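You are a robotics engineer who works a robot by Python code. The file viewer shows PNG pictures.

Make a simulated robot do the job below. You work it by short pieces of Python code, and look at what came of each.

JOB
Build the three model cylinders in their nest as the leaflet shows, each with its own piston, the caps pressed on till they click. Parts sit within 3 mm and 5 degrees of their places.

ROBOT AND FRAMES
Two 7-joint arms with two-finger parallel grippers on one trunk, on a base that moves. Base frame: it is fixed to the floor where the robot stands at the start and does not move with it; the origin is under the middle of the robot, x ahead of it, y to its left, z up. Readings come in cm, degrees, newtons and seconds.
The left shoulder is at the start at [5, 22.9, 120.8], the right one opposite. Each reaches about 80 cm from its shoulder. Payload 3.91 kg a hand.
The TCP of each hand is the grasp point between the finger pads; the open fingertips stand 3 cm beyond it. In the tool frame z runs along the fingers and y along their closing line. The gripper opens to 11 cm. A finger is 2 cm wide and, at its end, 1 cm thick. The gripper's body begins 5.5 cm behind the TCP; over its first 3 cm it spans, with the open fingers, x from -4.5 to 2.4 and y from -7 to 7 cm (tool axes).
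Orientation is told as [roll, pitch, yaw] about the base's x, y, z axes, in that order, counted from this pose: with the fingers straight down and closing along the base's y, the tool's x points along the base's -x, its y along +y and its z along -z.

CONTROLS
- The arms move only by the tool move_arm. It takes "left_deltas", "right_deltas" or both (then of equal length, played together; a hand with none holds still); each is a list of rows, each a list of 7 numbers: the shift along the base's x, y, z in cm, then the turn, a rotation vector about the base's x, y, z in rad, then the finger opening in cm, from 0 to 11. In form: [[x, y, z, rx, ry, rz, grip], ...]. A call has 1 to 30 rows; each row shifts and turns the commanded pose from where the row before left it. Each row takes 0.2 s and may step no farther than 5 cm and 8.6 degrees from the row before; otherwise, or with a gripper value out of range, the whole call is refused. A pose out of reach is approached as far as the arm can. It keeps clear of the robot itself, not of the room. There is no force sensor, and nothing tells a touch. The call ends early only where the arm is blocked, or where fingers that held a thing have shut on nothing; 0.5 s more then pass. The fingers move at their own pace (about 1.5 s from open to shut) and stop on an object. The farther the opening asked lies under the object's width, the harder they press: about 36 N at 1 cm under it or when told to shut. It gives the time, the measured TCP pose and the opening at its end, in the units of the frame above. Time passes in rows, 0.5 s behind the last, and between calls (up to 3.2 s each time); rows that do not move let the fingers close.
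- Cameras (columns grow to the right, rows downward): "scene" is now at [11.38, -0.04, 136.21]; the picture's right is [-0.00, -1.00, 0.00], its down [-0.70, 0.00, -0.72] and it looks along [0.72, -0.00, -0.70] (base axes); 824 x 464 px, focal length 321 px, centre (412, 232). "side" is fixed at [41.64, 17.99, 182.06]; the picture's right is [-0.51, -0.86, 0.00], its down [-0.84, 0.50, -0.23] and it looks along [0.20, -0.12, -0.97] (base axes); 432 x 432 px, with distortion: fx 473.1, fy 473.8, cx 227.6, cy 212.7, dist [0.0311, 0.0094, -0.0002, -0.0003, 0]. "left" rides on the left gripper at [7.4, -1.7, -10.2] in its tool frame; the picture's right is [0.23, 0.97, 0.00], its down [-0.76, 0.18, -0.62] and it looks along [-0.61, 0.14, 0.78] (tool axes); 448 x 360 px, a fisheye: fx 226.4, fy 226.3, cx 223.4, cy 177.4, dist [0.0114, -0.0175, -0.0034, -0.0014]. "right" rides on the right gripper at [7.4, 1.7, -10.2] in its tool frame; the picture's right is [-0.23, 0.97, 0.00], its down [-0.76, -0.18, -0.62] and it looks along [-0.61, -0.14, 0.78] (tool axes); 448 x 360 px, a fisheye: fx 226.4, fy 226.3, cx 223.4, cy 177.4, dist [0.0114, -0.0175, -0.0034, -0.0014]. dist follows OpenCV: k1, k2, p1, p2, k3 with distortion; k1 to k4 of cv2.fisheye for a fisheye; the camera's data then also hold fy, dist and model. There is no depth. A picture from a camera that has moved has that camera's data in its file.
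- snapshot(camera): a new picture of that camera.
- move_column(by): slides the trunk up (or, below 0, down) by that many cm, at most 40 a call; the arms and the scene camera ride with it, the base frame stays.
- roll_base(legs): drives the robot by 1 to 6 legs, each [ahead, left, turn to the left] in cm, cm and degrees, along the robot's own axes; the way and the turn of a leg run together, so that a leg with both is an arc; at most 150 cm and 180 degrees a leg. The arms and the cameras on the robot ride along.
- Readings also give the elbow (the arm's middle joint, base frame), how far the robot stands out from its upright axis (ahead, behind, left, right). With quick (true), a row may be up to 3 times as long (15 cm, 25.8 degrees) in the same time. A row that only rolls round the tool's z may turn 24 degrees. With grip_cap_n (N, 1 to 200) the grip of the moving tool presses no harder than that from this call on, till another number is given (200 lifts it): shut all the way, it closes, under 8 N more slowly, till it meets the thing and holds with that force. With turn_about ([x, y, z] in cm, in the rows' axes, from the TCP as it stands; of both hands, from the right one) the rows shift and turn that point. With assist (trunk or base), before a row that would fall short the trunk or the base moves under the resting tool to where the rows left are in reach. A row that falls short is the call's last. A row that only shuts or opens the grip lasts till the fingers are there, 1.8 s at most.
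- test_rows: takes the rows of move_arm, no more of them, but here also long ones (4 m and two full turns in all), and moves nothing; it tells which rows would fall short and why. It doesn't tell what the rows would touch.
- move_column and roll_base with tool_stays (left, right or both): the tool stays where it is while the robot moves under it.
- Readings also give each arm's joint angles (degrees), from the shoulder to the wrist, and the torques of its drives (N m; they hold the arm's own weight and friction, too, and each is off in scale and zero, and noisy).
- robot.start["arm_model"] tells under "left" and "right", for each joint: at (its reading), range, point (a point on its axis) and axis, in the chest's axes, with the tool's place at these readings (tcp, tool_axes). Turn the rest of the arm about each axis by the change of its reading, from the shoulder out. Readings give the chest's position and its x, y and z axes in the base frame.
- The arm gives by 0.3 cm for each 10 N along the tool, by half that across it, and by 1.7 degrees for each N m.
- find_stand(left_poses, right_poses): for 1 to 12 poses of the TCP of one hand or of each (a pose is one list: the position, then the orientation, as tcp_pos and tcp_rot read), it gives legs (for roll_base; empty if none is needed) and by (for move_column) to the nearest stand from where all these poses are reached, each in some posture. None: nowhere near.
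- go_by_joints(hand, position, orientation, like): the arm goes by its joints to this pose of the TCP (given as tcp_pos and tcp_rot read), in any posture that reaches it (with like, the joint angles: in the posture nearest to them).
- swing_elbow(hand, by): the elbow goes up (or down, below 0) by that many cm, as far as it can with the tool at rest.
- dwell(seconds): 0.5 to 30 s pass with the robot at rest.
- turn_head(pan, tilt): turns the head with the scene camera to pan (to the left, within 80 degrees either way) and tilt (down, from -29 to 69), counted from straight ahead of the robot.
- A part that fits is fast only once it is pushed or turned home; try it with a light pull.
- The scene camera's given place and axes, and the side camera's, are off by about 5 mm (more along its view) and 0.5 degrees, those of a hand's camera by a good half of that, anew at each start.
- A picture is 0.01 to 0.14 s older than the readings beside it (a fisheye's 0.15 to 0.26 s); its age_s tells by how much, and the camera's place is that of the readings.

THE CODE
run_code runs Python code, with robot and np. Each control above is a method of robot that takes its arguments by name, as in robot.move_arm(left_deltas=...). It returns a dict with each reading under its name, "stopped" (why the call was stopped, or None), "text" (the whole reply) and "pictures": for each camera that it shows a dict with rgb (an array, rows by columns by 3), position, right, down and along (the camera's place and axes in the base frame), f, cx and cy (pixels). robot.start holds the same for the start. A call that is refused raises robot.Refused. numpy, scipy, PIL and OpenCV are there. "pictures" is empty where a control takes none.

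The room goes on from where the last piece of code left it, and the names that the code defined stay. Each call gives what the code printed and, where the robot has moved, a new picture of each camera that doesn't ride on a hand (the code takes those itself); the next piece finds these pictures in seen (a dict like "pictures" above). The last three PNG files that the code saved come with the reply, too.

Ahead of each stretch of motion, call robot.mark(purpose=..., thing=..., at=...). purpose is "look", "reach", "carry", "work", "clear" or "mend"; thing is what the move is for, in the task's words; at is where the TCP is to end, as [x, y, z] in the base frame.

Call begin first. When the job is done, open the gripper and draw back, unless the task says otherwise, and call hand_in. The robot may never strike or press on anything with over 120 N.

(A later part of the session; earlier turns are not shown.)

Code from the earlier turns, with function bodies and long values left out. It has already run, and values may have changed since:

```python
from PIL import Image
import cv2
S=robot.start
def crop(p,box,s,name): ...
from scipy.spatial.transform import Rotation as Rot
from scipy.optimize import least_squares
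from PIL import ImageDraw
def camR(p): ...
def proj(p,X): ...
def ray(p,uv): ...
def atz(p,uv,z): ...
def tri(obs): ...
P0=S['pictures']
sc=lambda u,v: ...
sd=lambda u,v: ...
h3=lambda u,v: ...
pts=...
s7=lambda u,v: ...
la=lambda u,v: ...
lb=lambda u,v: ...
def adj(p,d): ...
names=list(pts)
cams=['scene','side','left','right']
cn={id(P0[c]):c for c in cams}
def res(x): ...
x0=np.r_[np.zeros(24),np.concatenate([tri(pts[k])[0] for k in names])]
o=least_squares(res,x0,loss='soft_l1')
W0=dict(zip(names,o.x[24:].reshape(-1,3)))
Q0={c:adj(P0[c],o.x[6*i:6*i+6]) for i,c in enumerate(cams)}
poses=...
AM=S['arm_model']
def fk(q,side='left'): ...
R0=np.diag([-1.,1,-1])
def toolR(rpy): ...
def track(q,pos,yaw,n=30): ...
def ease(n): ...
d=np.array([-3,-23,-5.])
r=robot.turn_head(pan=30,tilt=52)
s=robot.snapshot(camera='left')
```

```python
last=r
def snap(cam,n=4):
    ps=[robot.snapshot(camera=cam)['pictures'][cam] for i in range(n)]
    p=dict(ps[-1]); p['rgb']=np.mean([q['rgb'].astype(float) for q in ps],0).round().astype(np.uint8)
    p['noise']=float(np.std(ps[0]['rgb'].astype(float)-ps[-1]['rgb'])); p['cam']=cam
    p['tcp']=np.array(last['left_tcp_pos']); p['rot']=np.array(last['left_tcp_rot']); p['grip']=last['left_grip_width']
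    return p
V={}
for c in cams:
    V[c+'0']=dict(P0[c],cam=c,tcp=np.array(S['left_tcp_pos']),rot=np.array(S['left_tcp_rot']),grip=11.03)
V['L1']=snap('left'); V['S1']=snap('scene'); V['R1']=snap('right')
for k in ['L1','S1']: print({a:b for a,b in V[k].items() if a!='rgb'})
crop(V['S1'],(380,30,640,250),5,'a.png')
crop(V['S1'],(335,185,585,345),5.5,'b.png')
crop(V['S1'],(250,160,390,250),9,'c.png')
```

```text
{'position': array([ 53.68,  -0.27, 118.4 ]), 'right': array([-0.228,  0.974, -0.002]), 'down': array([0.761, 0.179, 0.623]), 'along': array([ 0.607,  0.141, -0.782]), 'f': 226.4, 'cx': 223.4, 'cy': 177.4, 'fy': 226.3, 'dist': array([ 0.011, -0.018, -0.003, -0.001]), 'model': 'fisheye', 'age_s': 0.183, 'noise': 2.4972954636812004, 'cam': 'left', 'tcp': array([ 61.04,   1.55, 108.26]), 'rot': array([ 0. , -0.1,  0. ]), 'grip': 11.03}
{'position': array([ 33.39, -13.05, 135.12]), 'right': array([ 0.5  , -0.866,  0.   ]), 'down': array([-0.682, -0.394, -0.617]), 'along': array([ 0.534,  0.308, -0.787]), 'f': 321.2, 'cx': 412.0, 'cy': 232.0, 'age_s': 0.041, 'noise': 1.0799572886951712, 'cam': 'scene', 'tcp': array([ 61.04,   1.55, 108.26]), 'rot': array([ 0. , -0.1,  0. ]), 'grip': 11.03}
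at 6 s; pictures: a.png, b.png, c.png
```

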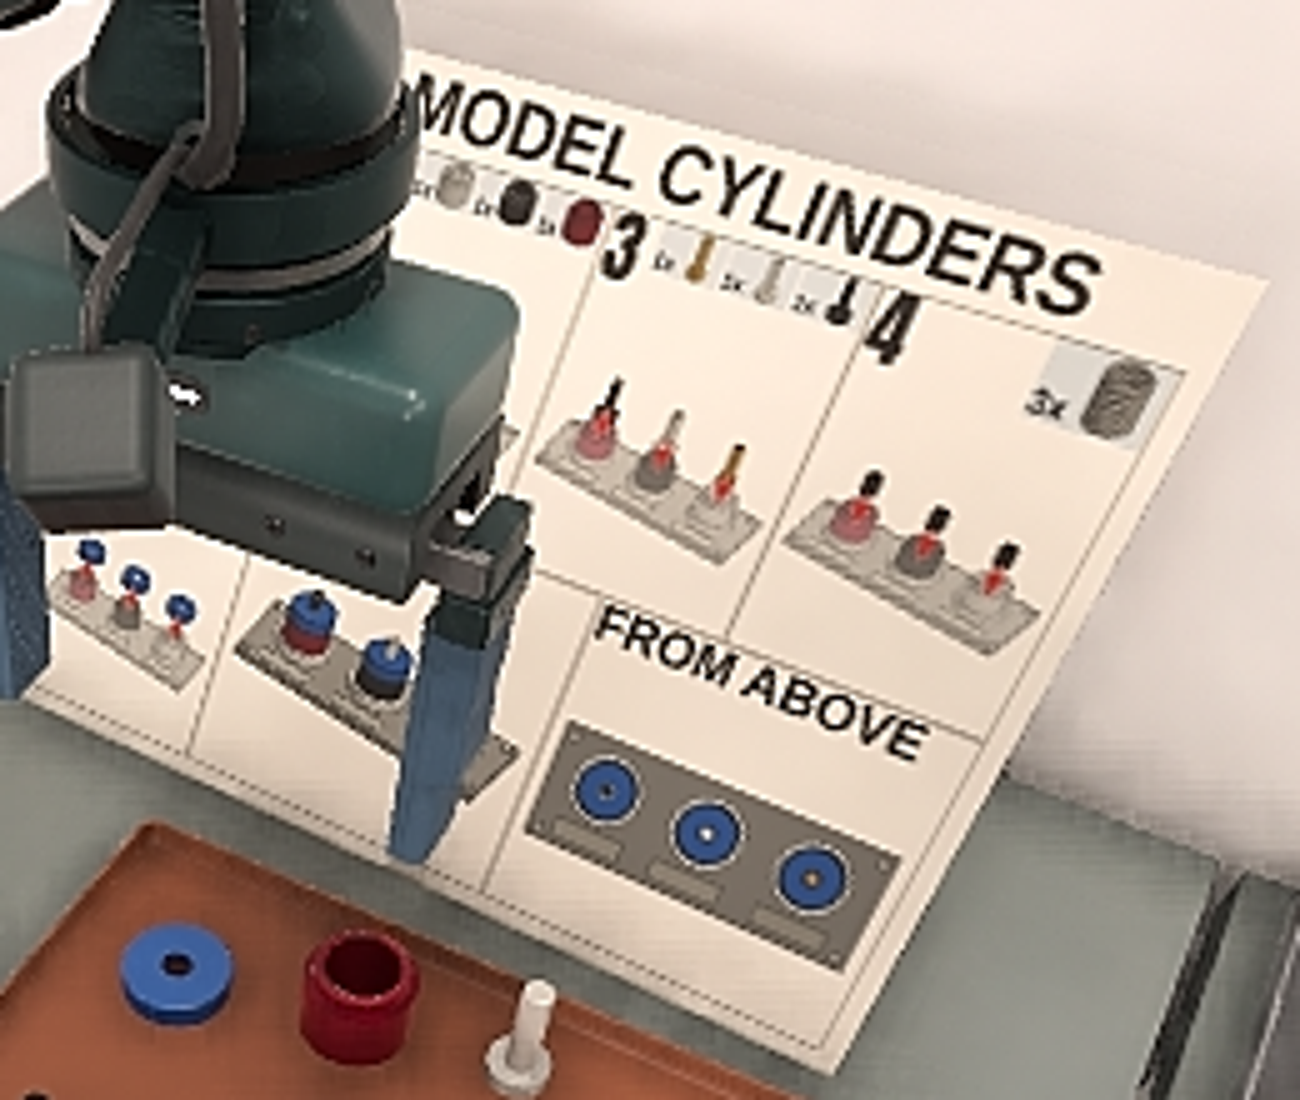

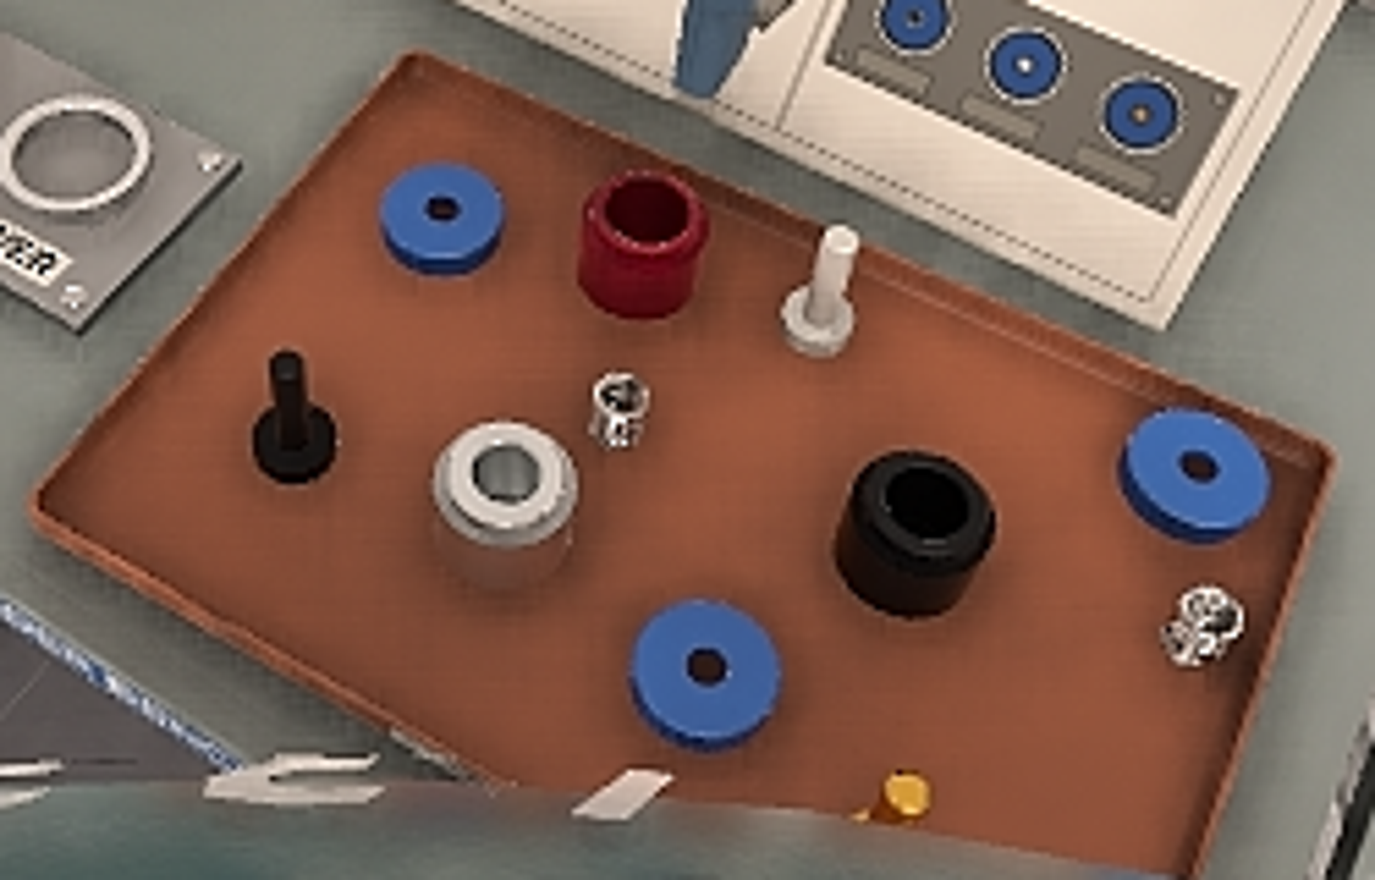

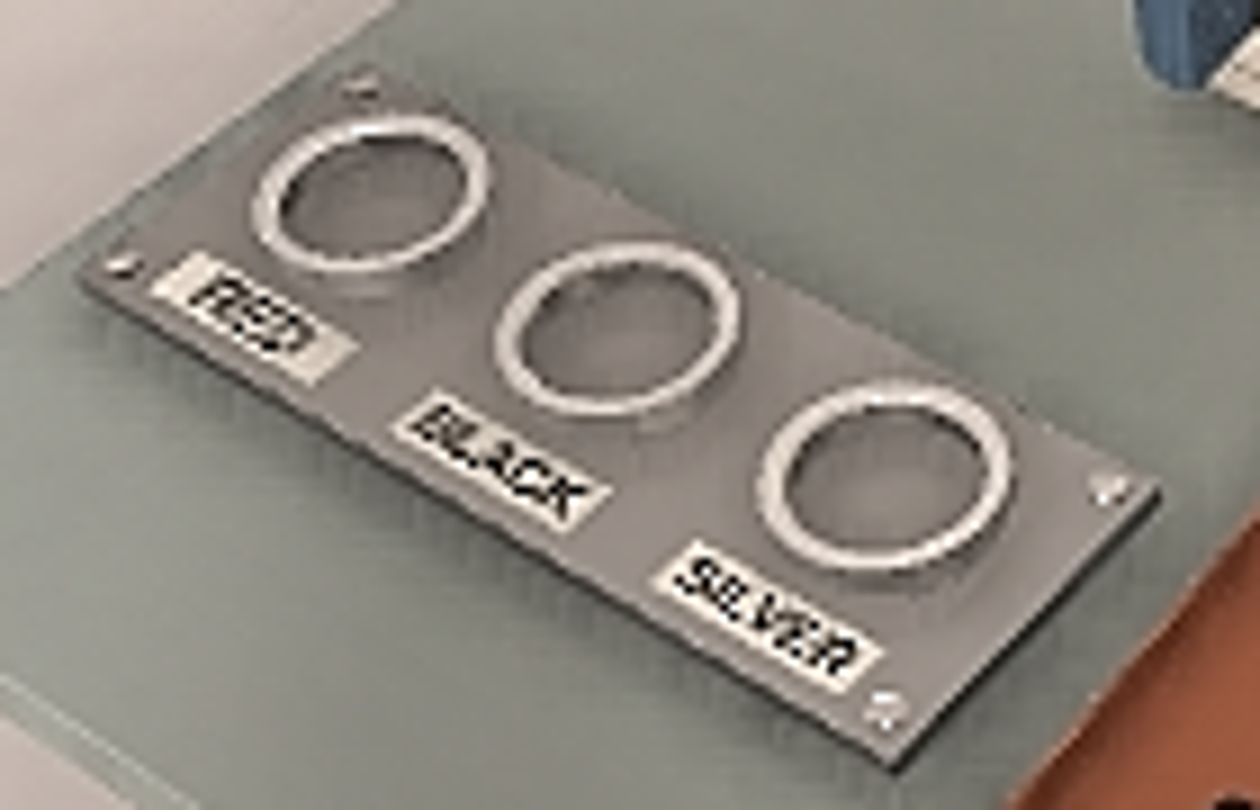

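```python
from scipy.ndimage import map_coordinates, gaussian_filter1d
def feat(p,w):
    return p['rgb'].astype(float)@np.array(w,float)
LUM=(.3,.5,.2); BLUE=(-1,0,1); RED=(1,0,0)
def samp(F,uv): return map_coordinates(F,[uv[...,1]-.5,uv[...,0]-.5],order=3,mode='nearest')
def fitc(p,c,r,w=LUM,mode='-',win=0.4,ang=None,fixr=False,it=3):
    """circle in plane z=c[2]; mode '-': feature falls outward, '+': rises, 'r': ridge"""
    F=feat(p,w); c=np.array(c,float)
    A=np.radians(np.arange(0,360,5) if ang is None else np.concatenate([np.arange(a,b,4) for a,b in ang]))
    U=np.c_[np.cos(A),np.sin(A),0*A]
    for i in range(it):
        t=np.linspace(-win,win,61); dt=t[1]-t[0]
        g=samp(F,proj(p,c+U[:,None]*(r+t)[None,:,None]))
        g=gaussian_filter1d(g,0.03/dt,axis=1,mode='nearest')
        sgn={'-':-1,'+':1}.get(mode)
        sco=g if mode=='r' else (np.abs(np.gradient(g,axis=1)) if mode=='a' else sgn*np.gradient(g,axis=1))
        j=sco.argmax(1); ok=(j>1)&(j<59); E=(c+U*(r+t[j])[:,None])[ok]
        f=lambda x:np.hypot(E[:,0]-x[0],E[:,1]-x[1])-(r if fixr else x[2])
        o=least_squares(f,[c[0],c[1],r],loss='cauchy',f_scale=0.03)
        c[:2]=o.x[:2]; r=r if fixr else o.x[2]; win=max(win*0.7,min(win,0.15))
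    return dict(c=c,r=r,rms=float(np.median(np.abs(o.fun))),E=E,uv=proj(p,c))
def rect(p,c,half=3.5,n=420,circ=(),E=None):
    t=(np.arange(n)+.5)/n*2*half-half
    X=np.zeros((n,n,3)); X[...,0]=c[0]-t[:,None]; X[...,1]=c[1]-t[None,:]; X[...,2]=c[2]
    uv=(proj(p,X)-.5).astype(np.float32)
    im=Image.fromarray(cv2.remap(p['rgb'],uv[...,0],uv[...,1],cv2.INTER_CUBIC)); d=ImageDraw.Draw(im)
    px=lambda Y:((half-(Y[1]-c[1]))*n/2/half,(half-(Y[0]-c[0]))*n/2/half)
    for cc,r in circ:
        u,v=px(cc); R=r*n/2/half
        for a in np.radians(np.arange(0,360,6)): d.point((u+R*np.cos(a),v+R*np.sin(a)),fill=(0,255,0))
        d.line((u-3,v,u+3,v),fill=(0,255,0)); d.line((u,v-3,u,v+3),fill=(0,255,0))
    if E is not None:
        for e in E:
            u,v=px(e); d.ellipse((u-1,v-1,u+1,v+1),fill=(255,255,0))
    return im
def sheet(ims,name,cols=4):
    w=max(i.width for i in ims); h=max(i.height for i in ims); rows=(len(ims)+cols-1)//cols
    o=Image.new('RGB',(w*min(cols,len(ims)),h*rows))
    for k,i in enumerate(ims): o.paste(i,(w*(k%cols),h*(k//cols)))
    o.save(name)
MT={c:np.zeros(6) for c in cams}; DV={}
def cal(p,m=None,dv=None):
    m=MT[p['cam']] if m is None else m
    C=camR(p); pos=np.asarray(p['position'],float)+C.T@m[:3]
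    C=Rot.from_rotvec(np.radians(m[3:])).as_matrix().T@C
    if dv is not None:
        R=Rot.from_rotvec(np.radians(dv[3:])).as_matrix(); piv=p['tcp'] if p['cam']=='left' else pos
        pos=piv+R@(pos-piv)+dv[:3]; C=C@R.T
    q=dict(p); q['position']=pos; q['right'],q['down'],q['along']=C; return q
def cv_(k): return cal(V[k],None,DV.get(k))
OB={}   # (view,point)->(uv,sigma)
for k in pts:
    for p,uv in pts[k]: OB[(cn[id(p)]+'0',k)]=(np.array(uv),0.5)
b5=lambda u,v:(335+u/5.5,185+v/5.5); c9=lambda u,v:(250+u/9,160+v/9)
for k,uv in dict(capA=b5(442,208),capB=b5(707,666),capC=b5(1198,466),red=b5(646,207),silver=b5(506,472),black=b5(926,502),pw=b5(841,241),pb=b5(287,365),py=b5(907,793),s1=b5(621,395),s2=b5(1212,615),trayFL=b5(36,502),trayBL=b5(411,51),trayBR=b5(1335,450),nR=c9(371,194),nB=c9(619,329),nS=c9(886,476),bolt1=c9(1108,490),bolt2=c9(882,706),bolt3=c9(120,265)).items(): OB[('S1',k)]=(np.array(uv),0.5)
for k,uv in dict(capA=(738,384),capB=(482,121),capC=(283,352),red=(601,403),silver=(632,183),black=(377,260),pw=(472,411),pb=(800,211),py=(334,68),s1=(582,275),s2=(251,266),s3=(255,56),trayFL=(936,114),trayBL=(790,493),trayBR=(239,386),nR=(1154,453),nB=(1076,415),nS=(976,370),bolt1=(893,389),bolt2=(951,268),tabFL=(1282,314)).items(): OB[('L1',k)]=(np.array(h3(*uv)),0.5)
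W=dict(W0)
GR=[['capA','capB','capC'],['trayFL','trayFR','trayBL','trayBR'],['nS','nB','nR'],['pw','pb','py'],['red','silver','black'],['s1','s2','s3']]
TOOLOB=[]  # (view, point in tool frame, uv, sigma)
def BA(verbose=True):
    vs=sorted({v for v,k in OB}); ns=sorted({k for v,k in OB}); ni={k:i for i,k in enumerate(ns)}
    by={v:[k for vv,k in OB if vv==v] for v in vs}
    D={v:([ni[k] for k in by[v]],np.array([OB[(v,k)][0] for k in by[v]]),np.array([OB[(v,k)][1] for k in by[v]])[:,None]) for v in vs}
    def un(x): return dict(zip(cams,x[:24].reshape(4,6))),dict(zip(vs,x[24:24+6*len(vs)].reshape(-1,6))),x[24+6*len(vs):].reshape(-1,3)
    def f(x):
        M,dv,X=un(x); r=[]
        for v in vs:
            i,uv,s=D[v]; r.append(((proj(cal(V[v],M[V[v]['cam']],dv[v]),X[i])-uv)/s).ravel())
            r.append(dv[v]/np.array([.04,.04,.04,.06,.06,.06]))
        for v,T,uv,s in TOOLOB:
            p=V[v]; r.append((proj(cal(p,M[p['cam']]),p['tcp']+toolR(p['rot'])@T)-uv)/s)
        for c in cams: r.append(M[c]/(0.5 if c in('scene','side') else 0.3))
        for g in GR:
            z=np.array([X[ni[k],2] for k in g if k in ni])
            if len(z): r.append((z-z.mean())/0.02)
        r.append(((X-np.array([W[k] for k in ns]))/20).ravel())
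        return np.concatenate(r)
    x0=np.concatenate([MT[c] for c in cams]+[DV.get(v,np.zeros(6)) for v in vs]+[W[k] for k in ns])
    o=least_squares(f,x0,loss='soft_l1',f_scale=2,max_nfev=15)
    M,dv,X=un(o.x); MT.update(M); DV.update(dv); W.update(dict(zip(ns,X)))
    sg=np.sqrt(np.diag(np.linalg.inv(o.jac.T@o.jac))); sM,_,sX=un(sg)
    print('cost',o.cost,len(o.fun)-len(x0)); print('left mount',MT['left'],sM['left'])
    if verbose:
        for c in cams: print(c,MT[c])
        for k in ns: print(k,W[k],sX[ni[k]])
    for (v,k),(uv,s) in OB.items():
        e=proj(cv_(v),W[k])-uv
        if np.abs(e).max()>3*s: print('  out',v,k,e)
BA(False)
ims=[]
for v in ['L1','S1','side0','scene0','right0']:
    for k in ['capA','capB','capC','nS','nB','nR']:
        if (v,k) not in OB or (v=='scene0' and k not in('capA','capB')): continue
        p=cv_(v); c=atz(p,OB[(v,k)][0],W[k][2])
        o=fitc(p,c,0.6,(0,.5,.5),'+') if k[0]=='c' else fitc(p,c,2.7,LUM,'r')
        print(v,k,o['c'],round(o['r'],3),round(o['rms'],3),o['uv']-OB[(v,k)][0])
        OB[(v,k)]=(o['uv'],0.2); ims.append(rect(p,o['c'],3.5,230,[(o['c'],o['r'])]))
sheet(ims,'a.png',6)
BA()
```

```text
cost 54.28748214235296 231
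left mount [ 0.035  0.179  0.26   0.2   -0.327  0.024] [0.179 0.207 0.216 0.207 0.15  0.134]
  out right0 black [-0.138  1.849]
  out side0 pb [ 0.933 -2.463]
L1 capA [69.602  7.145 83.535] 0.545 0.013 [0.012 0.362]
L1 capB [57.788 -9.017 83.536] 0.55 0.008 [ 0.015 -0.003]
L1 capC [ 72.676 -20.31   83.536] 0.501 0.012 [-0.016  0.429]
L1 nS [64.836 20.742 83.606] 2.636 0.02 [0.638 0.545]
L1 nB [65.391 29.195 83.607] 2.614 0.013 [0.437 0.158]
L1 nR [65.958 37.665 83.605] 2.601 0.025 [0.225 0.206]
S1 capA [69.512  7.09  83.535] 0.604 0.021 [0.083 0.203]
S1 capB [57.747 -9.014 83.536] 0.623 0.011 [-0.067  0.143]
S1 capC [ 72.535 -20.265  83.536] 0.615 0.013 [0.171 0.053]
S1 nS [64.872 20.645 83.606] 2.671 0.03 [-0.076 -0.303]
S1 nB [65.424 29.099 83.607] 2.657 0.025 [-0.001 -0.243]
S1 nR [65.901 37.47  83.605] 2.552 0.028 [0.335 0.094]
side0 capA [69.541  7.125 83.535] 0.578 0.015 [0.068 0.092]
side0 capB [57.752 -9.016 83.536] 0.555 0.019 [0.09  0.028]
side0 capC [ 72.611 -20.25   83.536] 0.579 0.02 [-0.034  0.049]
side0 nS [64.825 20.639 83.606] 2.656 0.02 [0.067 0.113]
side0 nB [65.377 29.102 83.607] 2.655 0.008 [0.193 0.151]
side0 nR [65.948 37.585 83.605] 2.671 0.013 [ 0.137 -0.195]
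scene0 capA [69.518  7.11  83.535] 0.595 0.02 [ 0.029 -0.017]
scene0 capB [57.704 -8.962 83.536] 0.596 0.02 [0.078 0.121]
right0 capB [57.994 -8.995 83.536] 0.561 0.015 [0.296 0.612]
right0 nB [65.555 29.15  83.607] 2.594 0.032 [-0.44   0.121]
right0 nR [66.049 37.709 83.605] 2.605 0.025 [0.284 0.03 ]
cost 60.56349671047627 231
left mount [ 0.048  0.188  0.301  0.204 -0.322  0.009] [0.17  0.204 0.216 0.198 0.133 0.127]
scene [ 0.011  0.524  0.299 -0.423 -0.044 -0.05 ]
side [ 0.153  0.08   0.452 -0.12  -0.249  0.144]
left [ 0.048  0.188  0.301  0.204 -0.322  0.009]
right [ 0.356  0.164 -0.401 -0.123  0.189 -0.113]
black [ 65.13  -12.871  86.017] [0.197 0.198 0.289]
bolt1 [67.682 16.354 82.86 ] [0.209 0.192 0.327]
bolt2 [59.61  16.873 83.031] [0.186 0.179 0.298]
bolt3 [61.323 42.011 82.905] [0.217 0.226 0.333]
capA [69.587  7.153 83.534] [0.188 0.178 0.278]
capB [57.806 -8.989 83.535] [0.176 0.183 0.277]
capC [ 72.662 -20.244  83.534] [0.207 0.211 0.278]
lfBL [81.351 24.051 82.314] [0.285 0.217 0.4  ]
lfTL [ 96.491  22.959 108.325] [0.301 0.217 0.323]
nB [65.386 29.121 83.669] [0.187 0.185 0.281]
nR [65.926 37.596 83.66 ] [0.195 0.2   0.282]
nS [64.833 20.678 83.669] [0.182 0.176 0.281]
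pb [58.551  6.714 87.557] [0.179 0.175 0.273]
pw [72.264 -6.823 87.556] [0.206 0.191 0.274]
py [ 55.278 -15.588  87.556] [0.182 0.195 0.273]
red [71.376 -0.136 86.02 ] [0.211 0.186 0.289]
s1 [64.914 -2.462 84.392] [0.194 0.184 0.294]
s2 [ 66.834 -21.891  84.391] [0.21  0.219 0.294]
s3 [ 54.535 -22.339  84.391] [0.194 0.227 0.294]
silver [59.416 -0.941 86.018] [0.181 0.178 0.288]
tabFL [51.695 45.333 81.954] [0.2   0.226 0.326]
trayBL [76.15  12.391 83.277] [0.22  0.196 0.284]
trayBR [ 75.69  -24.032  83.275] [0.232 0.232 0.284]
trayFL [51.85  12.696 83.272] [0.174 0.174 0.283]
trayFR [ 51.183 -23.449  83.27 ] [0.202 0.228 0.284]
  out right0 black [-0.013  2.321]
  out side0 pb [ 0.967 -2.467]
at 6 s; pictures: a.png
```

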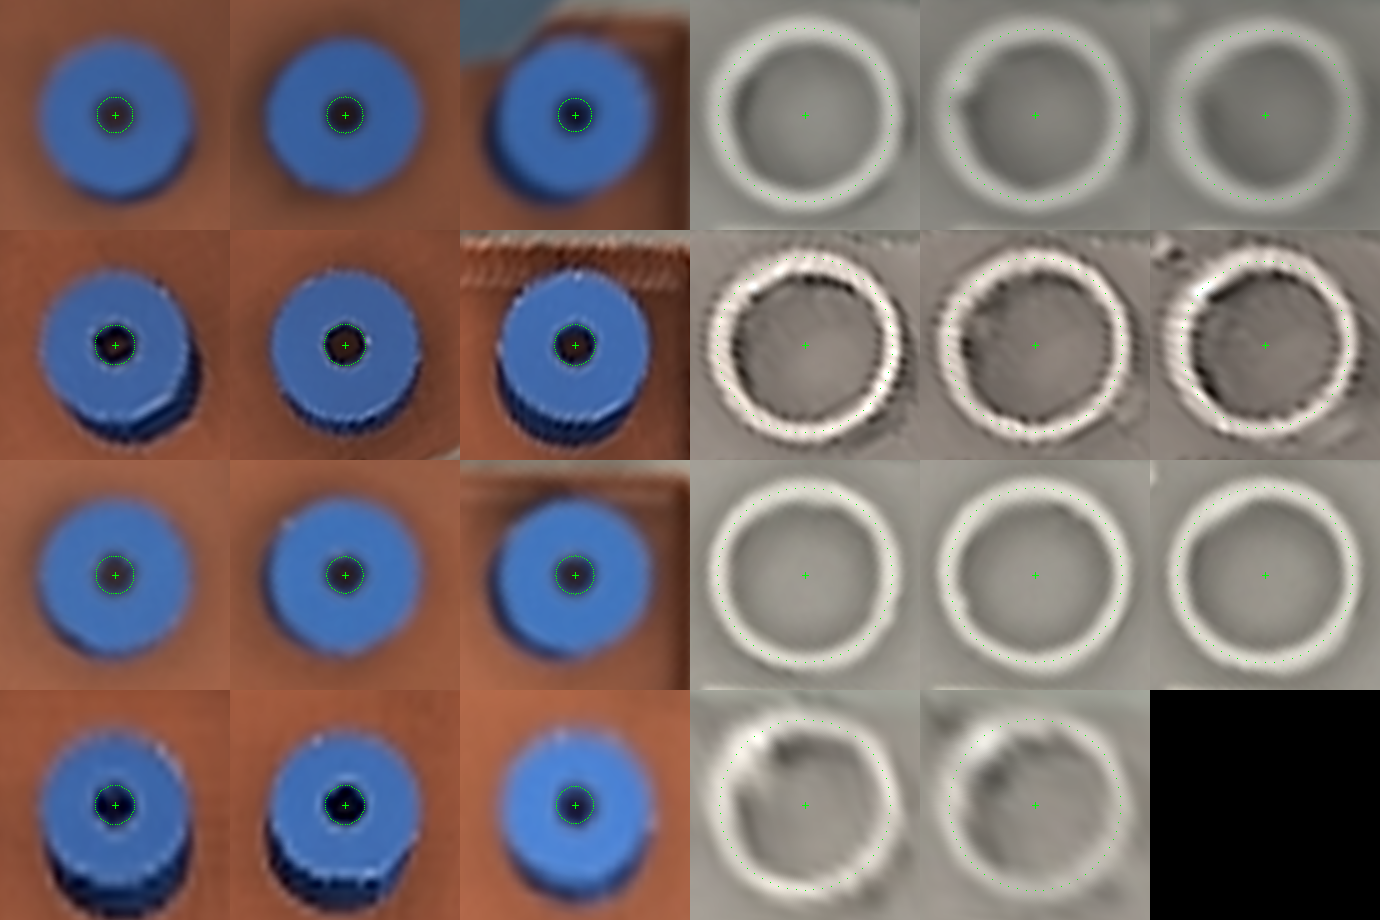

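```python
def tw(p,T): return p['tcp']+np.asarray(T,float)@toolR(p['rot']).T
def wt(p,X): return (np.asarray(X,float)-p['tcp'])@toolR(p['rot'])
def ring(c,r,n=60):
    a=np.linspace(0,2*np.pi,n,endpoint=False); return np.asarray(c,float)+r*np.c_[np.cos(a),np.sin(a),0*a]
def seg(a,b,n=20): return np.linspace(np.array(a,float),np.array(b,float),n)
def fingers(p,g=None):
    g=(p['grip'] if g is None else g)/2; L=[]
    for s in(-1,1): L+=[seg((1,s*g,-2),(1,s*g,3),26),seg((-1,s*g,-2),(-1,s*g,3),26),seg((1,s*g,3),(-1,s*g,3),11),seg((1,s*g,3),(1,s*(g+1),3),6)]
    return tw(p,np.vstack(L))
def over(p,box,s,sets=(),gamma=1):
    rgb=p['rgb'] if gamma==1 else (255*(p['rgb']/255.)**gamma).astype(np.uint8)
    im=Image.fromarray(rgb).crop(box); im=im.resize((int(im.width*s),int(im.height*s)),Image.BICUBIC); d=ImageDraw.Draw(im)
    cols=[(0,255,0),(255,255,0),(0,255,255),(255,0,255),(255,128,0),(255,255,255)]
    for i,X in enumerate(sets):
        for u,v in (proj(p,np.atleast_2d(X))-box[:2])*s: d.rectangle((u-.6,v-.6,u+.6,v+.6),fill=cols[i%6])
    return im
p=cv_('L1')
sheet([over(p,(80,95,160,195),8,[fingers(p)]),over(p,(285,135,365,235),8,[fingers(p)])],'a.png')
p=V['L1']
sheet([over(p,(80,95,160,195),8,[fingers(p)]),over(p,(285,135,365,235),8,[fingers(p)])],'b.png')
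p=cv_('S1'); q=cv_('scene0')
sheet([over(p,(360,115,490,215),5,[fingers(p)]),over(q,(180,190,330,280),5,[fingers(q)])],'c.png')
```

```text
at 6 s; pictures: a.png, b.png, c.png
```

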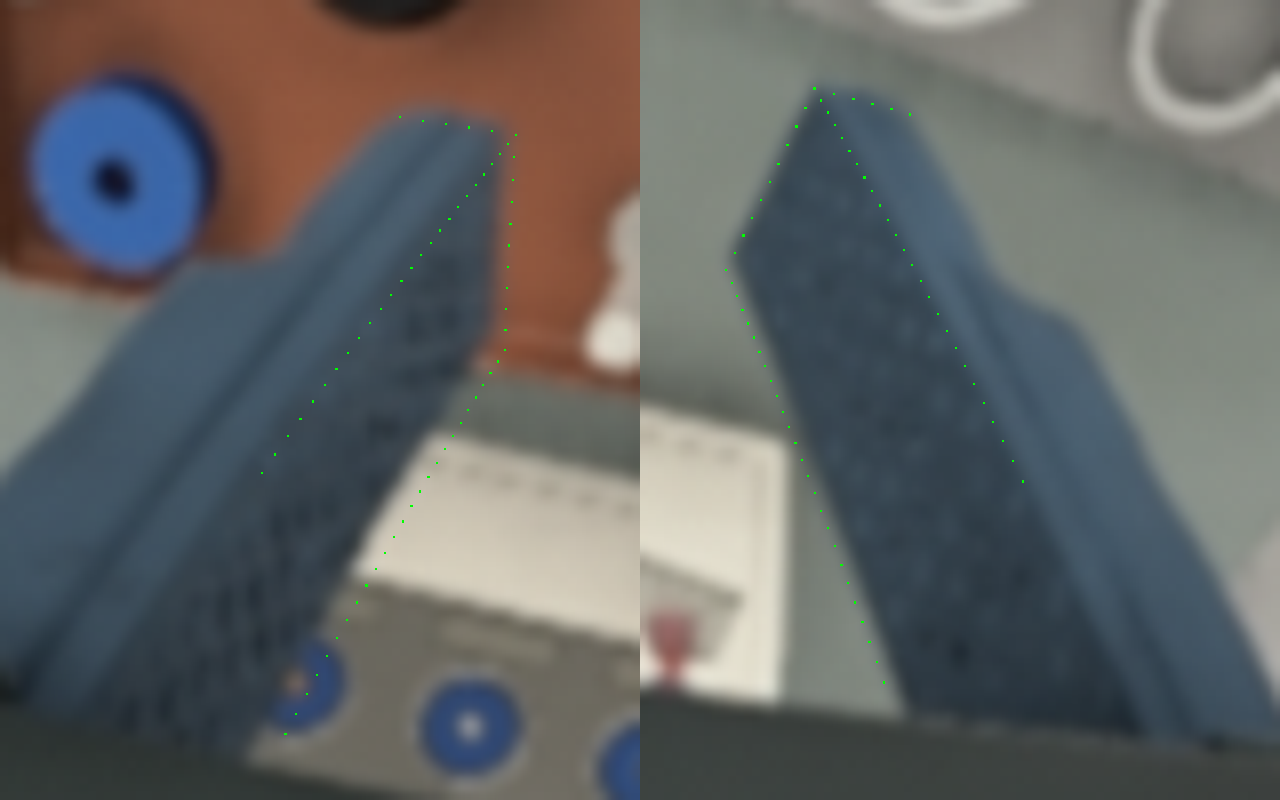

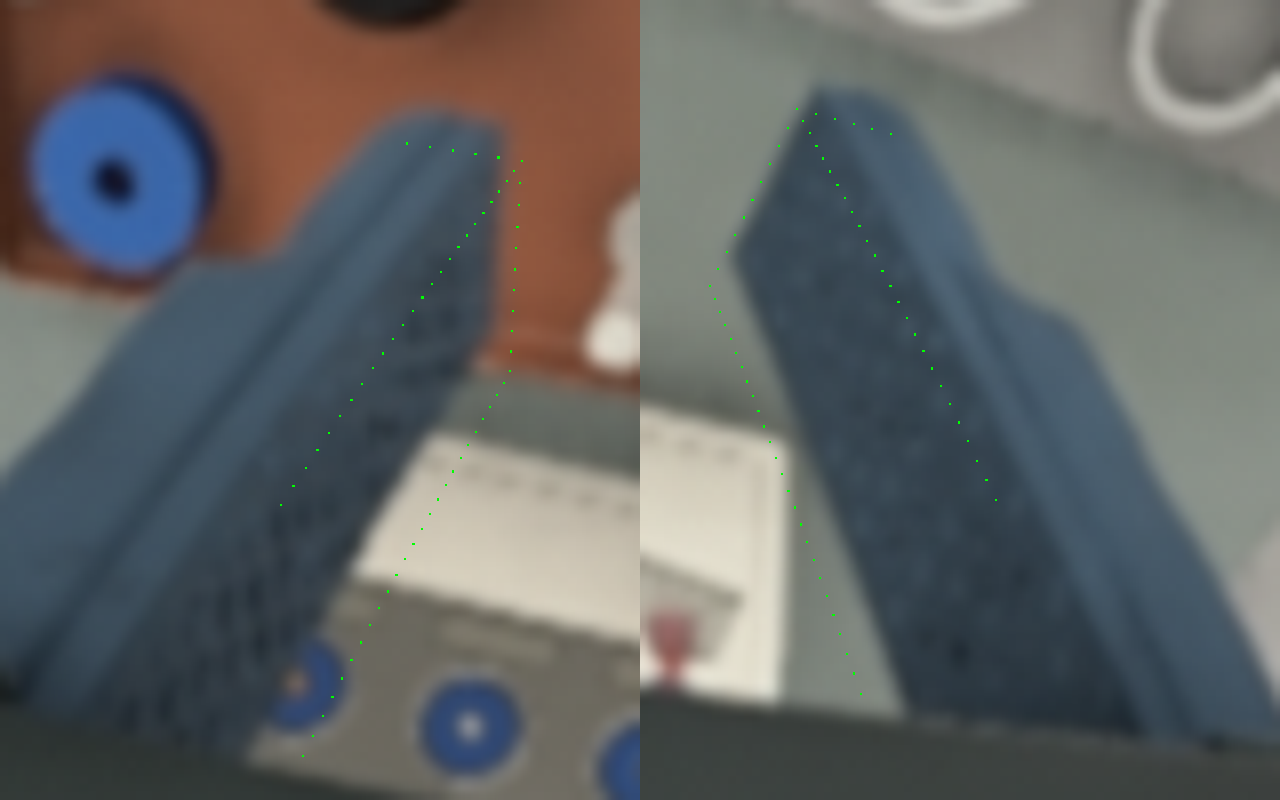

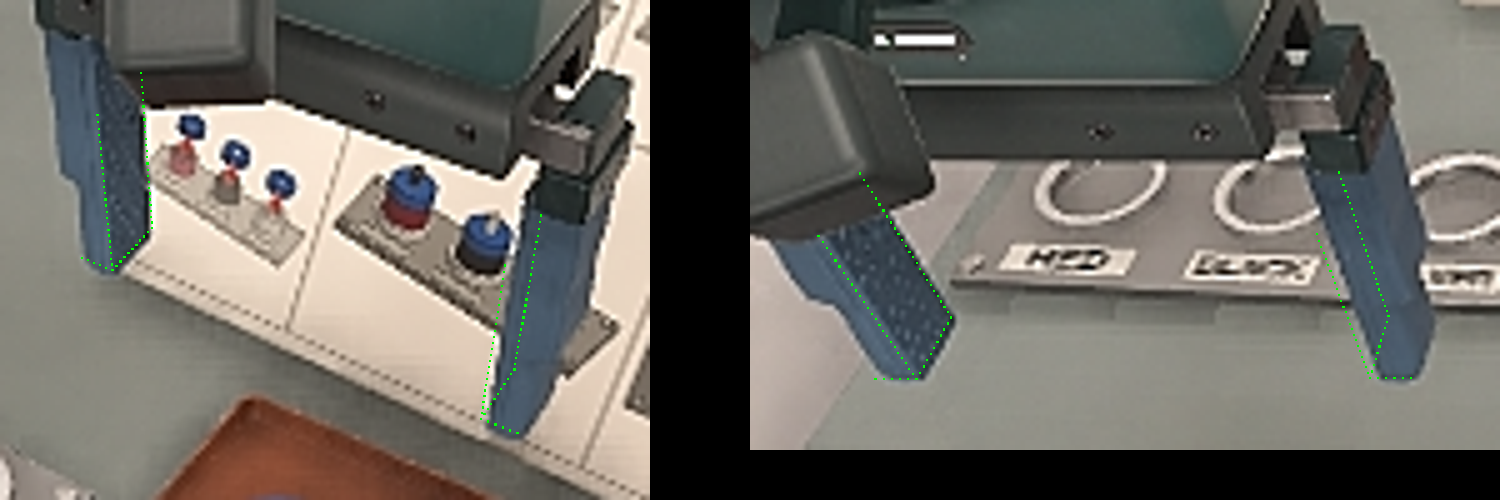

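```python
for T,uv in [((.97,-5.52,3),(142.9,110.6)),((-.97,-5.52,3),(141.2,136.8)),((.97,5.52,3),(307.2,146)),((-.97,5.52,3),(296.4,167.4))]:
    TOOLOB.append(('L1',np.array(T),np.array(uv),0.8))
del OB[('right0','black')], OB[('side0','pb')]
BA(False); print(W['red'])
from scipy.interpolate import interp1d
def show(r):
    print('t',r['clock'],'stop',r['stopped'],'tcp',r['left_tcp_pos'],r['left_tcp_rot'],'grip',r['left_grip_width'],'| cmd',CMD['p'],'\n   q',r['left_joint angles'],'tq',r['left_joint torques'],'elb',r['left_elbow'],'chest z',r['chest position'][2])
CMD=dict(p=np.array([61.0,1.56,108.25]),yaw=0.,g=11.)
def go(*wps,yaw=None,g=None,step=3.0,hold=0,rnd=3.0,**kw):
    """flowing path through the waypoints (corners rounded), eased; turn and grip change on the way"""
    global last
    P=[CMD['p']]+[np.array(w,float) for w in wps]; path=[P[0]]
    for a,b,c in zip(P,P[1:],P[2:]):
        la_,lc=np.linalg.norm(a-b),np.linalg.norm(c-b); k=min(rnd,la_/2,lc/2)
        A=b+(a-b)/la_*k; C=b+(c-b)/lc*k
        path+=[(1-t)**2*A+2*t*(1-t)*b+t*t*C for t in np.linspace(0,1,9)]
    path=np.array(path+[P[-1]]); s=np.r_[0,np.cumsum(np.linalg.norm(np.diff(path,axis=0),axis=1)+1e-9)]
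    dy=0 if yaw is None else yaw-CMD['yaw']; g=CMD['g'] if g is None else g
    n=int(max(1,np.ceil(s[-1]/step),np.ceil(abs(dy)/6))); e=ease(n)
    X=interp1d(s,path,axis=0)(np.clip(e*s[-1],0,s[-1]))
    rows=[list(map(float,d))+[0,0,float(np.radians(dy*de)),g] for d,de in zip(np.diff(X,axis=0),np.diff(e))]+[[0,0,0,0,0,0,g]]*hold
    last=robot.move_arm(left_deltas=rows,**kw)
    CMD.update(p=P[-1].copy(),yaw=CMD['yaw']+dy,g=g); show(last)
    if last['stopped']: print(last['text']); raise RuntimeError('stopped')
    return last
def grip(g,hold=0,**kw):
    global last
    last=robot.move_arm(left_deltas=[[0,0,0,0,0,0,g]]*(1+hold),**kw); CMD['g']=g; show(last); return last
c=W['red']
robot.mark(purpose='reach',thing='red barrel',at=[c[0],c[1],86.6])
go([c[0],c[1],93.5],yaw=45,g=6.2,step=2.5,hold=1)
V['L2']=snap('left'); p=cv_('L2')
over(p,(0,0,448,260),3,[np.vstack([ring(W[k],r) for k,r in [('red',1.4),('capA',.6),('pw',.5),('s1',.8),('silver',1),('black',1.2),('pb',.5)]]),fingers(p)]).save('a.png')
```

```text
cost 46.0919155662992 235
left mount [ 0.072  0.252  0.504  0.244 -0.302 -0.012] [0.048 0.058 0.074 0.192 0.131 0.116]
[71.498 -0.066 85.923]
t 7.8 stop None tcp [71.53, -0.15, 93.42] [0.0, 0.0, 44.9] grip 6.24 | cmd [71.498 -0.066 93.5  ] 
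   q [73.0, 38.3, -82.0, 95.1, -103.4, 88.5, -79.1] tq [12.09, 0.55, 4.83, 1.06, 0.07, 0.24, -0.15] elb [53.41, 23.61, 113.81] chest z 120.85
at 8 s; pictures: scene, side, a.png
```

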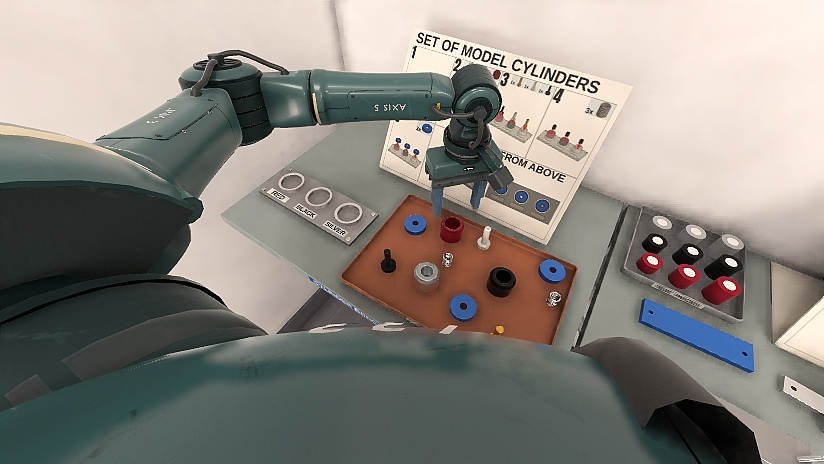

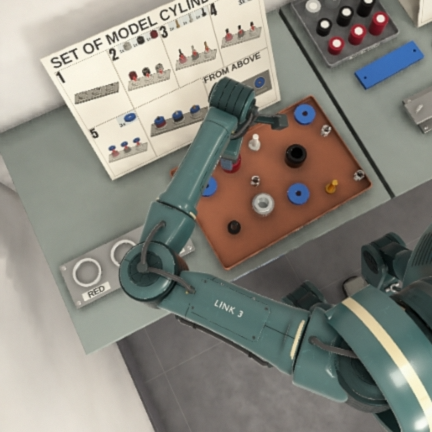

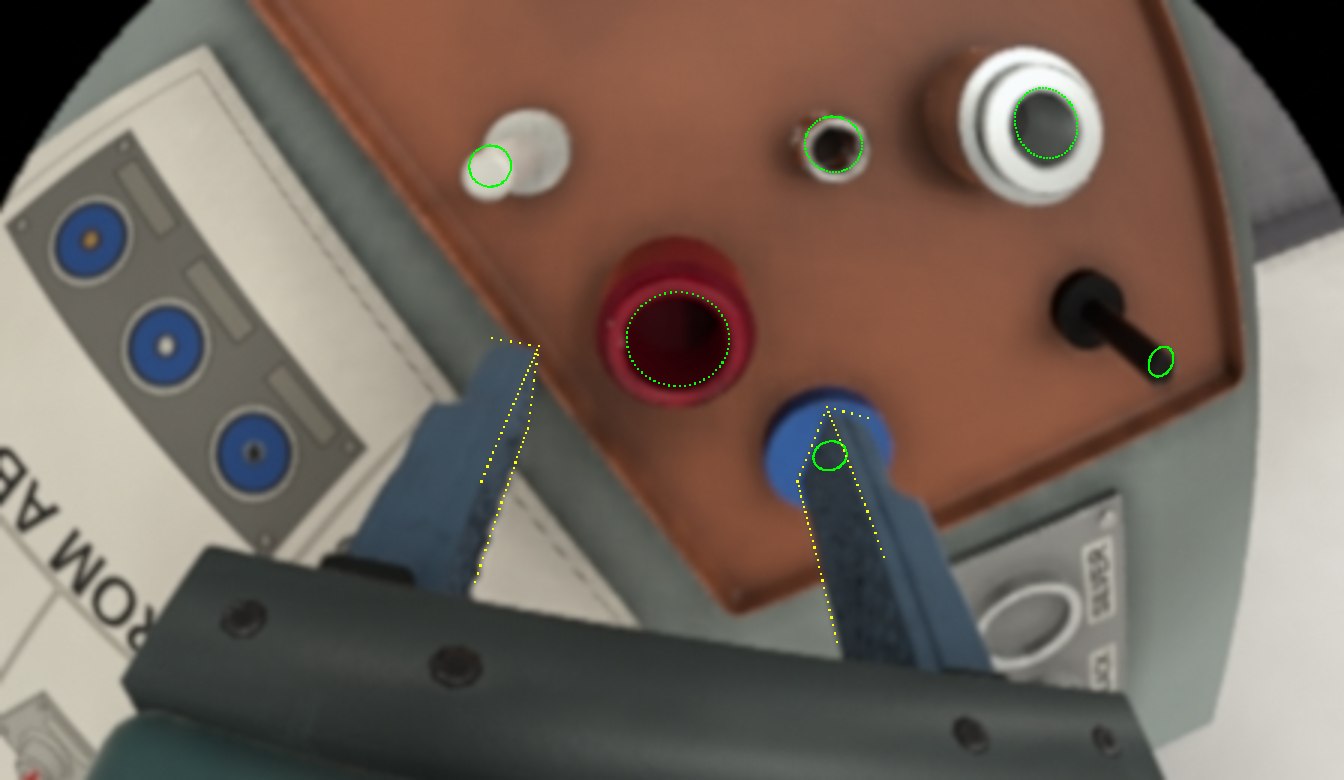

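```python
SPEC={'red':(1.4,RED,'+',0.3),'silver':(1.0,LUM,'+',0.3),'black':(1.2,LUM,'+',0.35),'cap':(0.58,(0,.5,.5),'+',0.35),'n':(2.68,LUM,'r',0.4),'s':(0.78,(0,.5,.5),'r',0.3)}
def spec(k): return SPEC.get(k) or SPEC.get(k[:3]) or SPEC[k[0]]
def meas(lst,sig=0.25,n=270,cols=5,name='a.png',add=True):
    ims=[]
    for it in lst:
        v,k=it[:2]; ang=it[2] if len(it)>2 else None
        p=cv_(v); r,w,m,win=spec(k); o=fitc(p,W[k],r,w,m,win,ang)
        print(v,k,o['c'],'d',(o['c']-W[k])[:2],'r',round(o['r'],3),round(o['rms'],3))
        if add: OB[(v,k)]=(o['uv'],sig)
        ims.append(rect(p,o['c'],max(1.6,min(r*2,3.4)),n,[(o['c'],o['r'])]))
    sheet(ims,name,cols)
meas([(v,k) for k in ['red','silver'] for v in ['L2','L1','S1','side0','scene0']]+[(v,'black') for v in['L1','S1','side0']]+[('L2','s1'),('L1','s1')])
for k,uv in dict(pw=(487,174),pb=(1160,365),trayBL=(735,614),trayFL=(1243,381),bolt2=(1108,517),nS=(1029,626)).items(): OB[('L2',k)]=(np.array(h3(*uv)),0.5)
BA()
```

```text
L2 red [71.608  0.023 85.923] d [0.11  0.089] r 1.459 0.01
L1 red [71.543 -0.051 85.923] d [0.044 0.015] r 1.404 0.015
S1 red [71.488 -0.112 85.923] d [-0.01  -0.046] r 1.494 0.03
side0 red [71.516 -0.04  85.923] d [0.017 0.026] r 1.436 0.01
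scene0 red [71.33  -0.078 85.923] d [-0.168 -0.012] r 1.429 0.033
L2 silver [59.657 -0.742 85.92 ] d [0.118 0.137] r 1.097 0.01
L1 silver [59.599 -0.849 85.92 ] d [0.061 0.03 ] r 1.105 0.031
S1 silver [59.524 -0.922 85.92 ] d [-0.015 -0.043] r 1.096 0.019
side0 silver [59.516 -0.893 85.92 ] d [-0.023 -0.014] r 1.097 0.026
scene0 silver [59.423 -0.853 85.92 ] d [-0.115  0.026] r 1.079 0.023
L1 black [ 65.323 -12.8    85.922] d [0.025 0.014] r 1.189 0.016
S1 black [ 65.228 -12.822  85.922] d [-0.069 -0.009] r 1.281 0.016
side0 black [ 65.292 -12.771  85.922] d [-0.006  0.043] r 1.255 0.023
L2 s1 [65.066 -2.228 84.247] d [0.005 0.169] r 0.812 0.009
L1 s1 [65.088 -2.381 84.247] d [0.027 0.015] r 0.809 0.016
cost 51.22611738301765 253
left mount [ 0.061  0.18   0.456 -0.026 -0.241 -0.063] [0.044 0.046 0.073 0.133 0.099 0.109]
scene [-0.007  0.429  0.538 -0.367 -0.094 -0.14 ]
side [-0.099  0.146  0.586 -0.031 -0.239  0.086]
left [ 0.061  0.18   0.456 -0.026 -0.241 -0.063]
right [ 0.501  0.276 -0.188 -0.102  0.25  -0.129]
black [ 65.396 -12.727  85.924] [0.07  0.065 0.095]
bolt1 [67.875 16.489 82.825] [0.12  0.097 0.202]
bolt2 [59.838 16.992 82.887] [0.074 0.074 0.122]
bolt3 [61.491 42.126 82.854] [0.141 0.153 0.21 ]
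capA [69.78   7.293 83.52 ] [0.068 0.057 0.107]
capB [58.025 -8.844 83.522] [0.065 0.06  0.107]
capC [ 72.886 -20.066  83.522] [0.09  0.082 0.108]
lfBL [81.52  24.203 82.304] [0.207 0.126 0.293]
lfTL [ 96.619  23.153 108.307] [0.213 0.132 0.199]
nB [65.564 29.253 83.623] [0.081 0.084 0.113]
nR [66.093 37.725 83.616] [0.094 0.104 0.114]
nS [65.015 20.803 83.622] [0.068 0.068 0.112]
pb [58.771  6.769 87.505] [0.065 0.061 0.098]
pw [72.547 -6.673 87.503] [0.069 0.059 0.1  ]
py [ 55.512 -15.44   87.505] [0.08  0.078 0.1  ]
red [71.618  0.013 85.923] [0.057 0.051 0.094]
s1 [65.102 -2.298 84.448] [0.055 0.051 0.11 ]
s2 [ 67.029 -21.692  84.446] [0.099 0.095 0.112]
s3 [ 54.766 -22.14   84.446] [0.098 0.117 0.112]
silver [59.652 -0.798 85.923] [0.057 0.049 0.091]
tabFL [51.861 45.429 81.894] [0.13  0.154 0.199]
trayBL [76.351 12.486 83.293] [0.087 0.085 0.111]
trayBR [ 75.902 -23.835  83.296] [0.123 0.108 0.112]
trayFL [52.033 12.832 83.298] [0.077 0.07  0.109]
trayFR [ 51.411 -23.276  83.291] [0.113 0.121 0.112]
at 8 s; pictures: a.png
```

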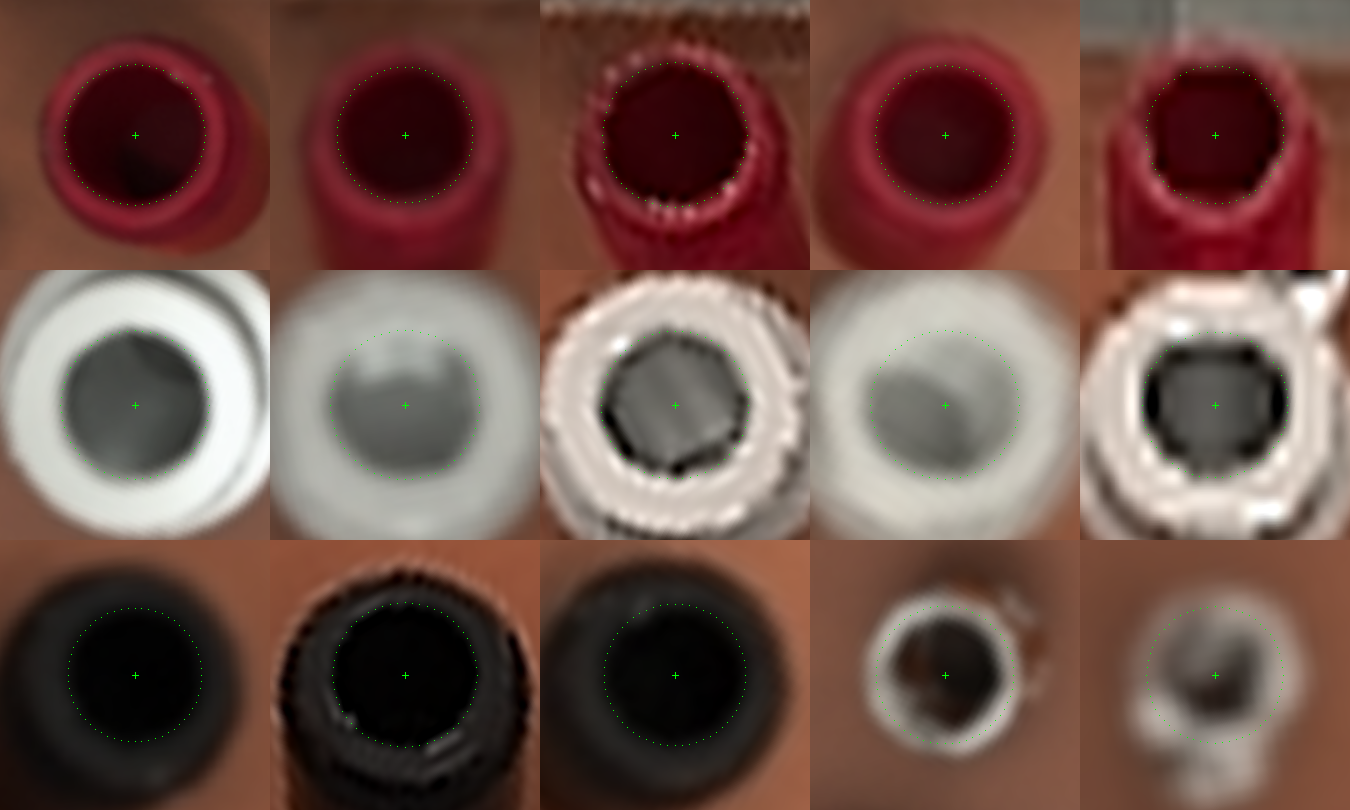

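```python
def fitz(p,c,r,w=LUM,mode='-',win=0.3,ang=None):
    """circle known to be on the vertical axis through c: returns its height and radius"""
    o=fitc(p,c,r,w,mode,win,ang); O=p['position']; d=o['c']-O
    t=((np.array(c[:2])-O[:2])@d[:2])/(d[:2]@d[:2]); X=O+t*d
    return round(X[2],2),round(o['r']*t,3),(X-c)[:2],round(o['rms'],3)
p=cv_('L2'); at=lambda k,z:np.r_[W[k][:2],z]
G=(0,1,0)
print('silver spigot',fitc(p,W['silver'],1.9,LUM,'-',.2)['r'])
print('silver shoulder',fitz(p,at('silver',85.4),2.2,G,'-',.25,[(-130,60)]))
print('red bottom',fitz(p,at('red',82.3),2.2,G,'+',.3,[(150,290)]))
print('red bottom fixr',fitc(p,at('red',82.3),2.2,G,'+',.3,[(150,290)],True)['c'])
print('pw top',[fitc(p,W['pw'],.55,(0,0,1),'-',.2,[(-100,90)])[k] for k in('c','r')])
print('pw head',fitz(p,at('pw',82.6),1.2,(0,0,1),'-',.3,[(60,300)]))
print('pb head',fitz(p,at('pb',82.6),1.35,RED,'+',.3,[(-190,70)]))
def barrel(c,top):
    c=np.r_[c[:2],0]; return np.vstack([ring(c+[0,0,top],1.9),ring(c+[0,0,top-.5],2.2),ring(c+[0,0,top-3.7],2.2)])
sets=[barrel(W['red'],85.92),barrel(W['silver'],85.92),np.vstack([ring(at(k,z),r,30) for k,rh in(('pw',1.18),('pb',1.36)) for z,r in((87.5,.5),(82.22,rh),(82.9,rh))]),np.vstack([ring(at('s1',z),.9,30) for z in(84.45,82.22)]+[ring(at('capA',z),2.3) for z in(83.52,82.22)])]
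over(p,(140,5,400,175),5.3,sets).save('a.png')
over(cv_('S1'),(370,205,500,300),10,sets).save('b.png')
```

```text
silver spigot 1.8806436398828699
silver shoulder (np.float64(85.29), np.float64(2.317), array([0.02, 0.03]), 0.005)
red bottom (np.float64(82.36), np.float64(2.23), array([ 0.003, -0.002]), 0.01)
red bottom fixr [71.61  -0.005 82.3  ]
pw top [array([72.564, -6.638, 87.503]), np.float64(0.6136461010953546)]
pw head (np.float64(83.05), np.float64(1.294), array([0.004, 0.039]), 0.01)
pb head (np.float64(82.67), np.float64(1.475), array([0.035, 0.024]), 0.023)
at 8 s; pictures: a.png, b.png
```

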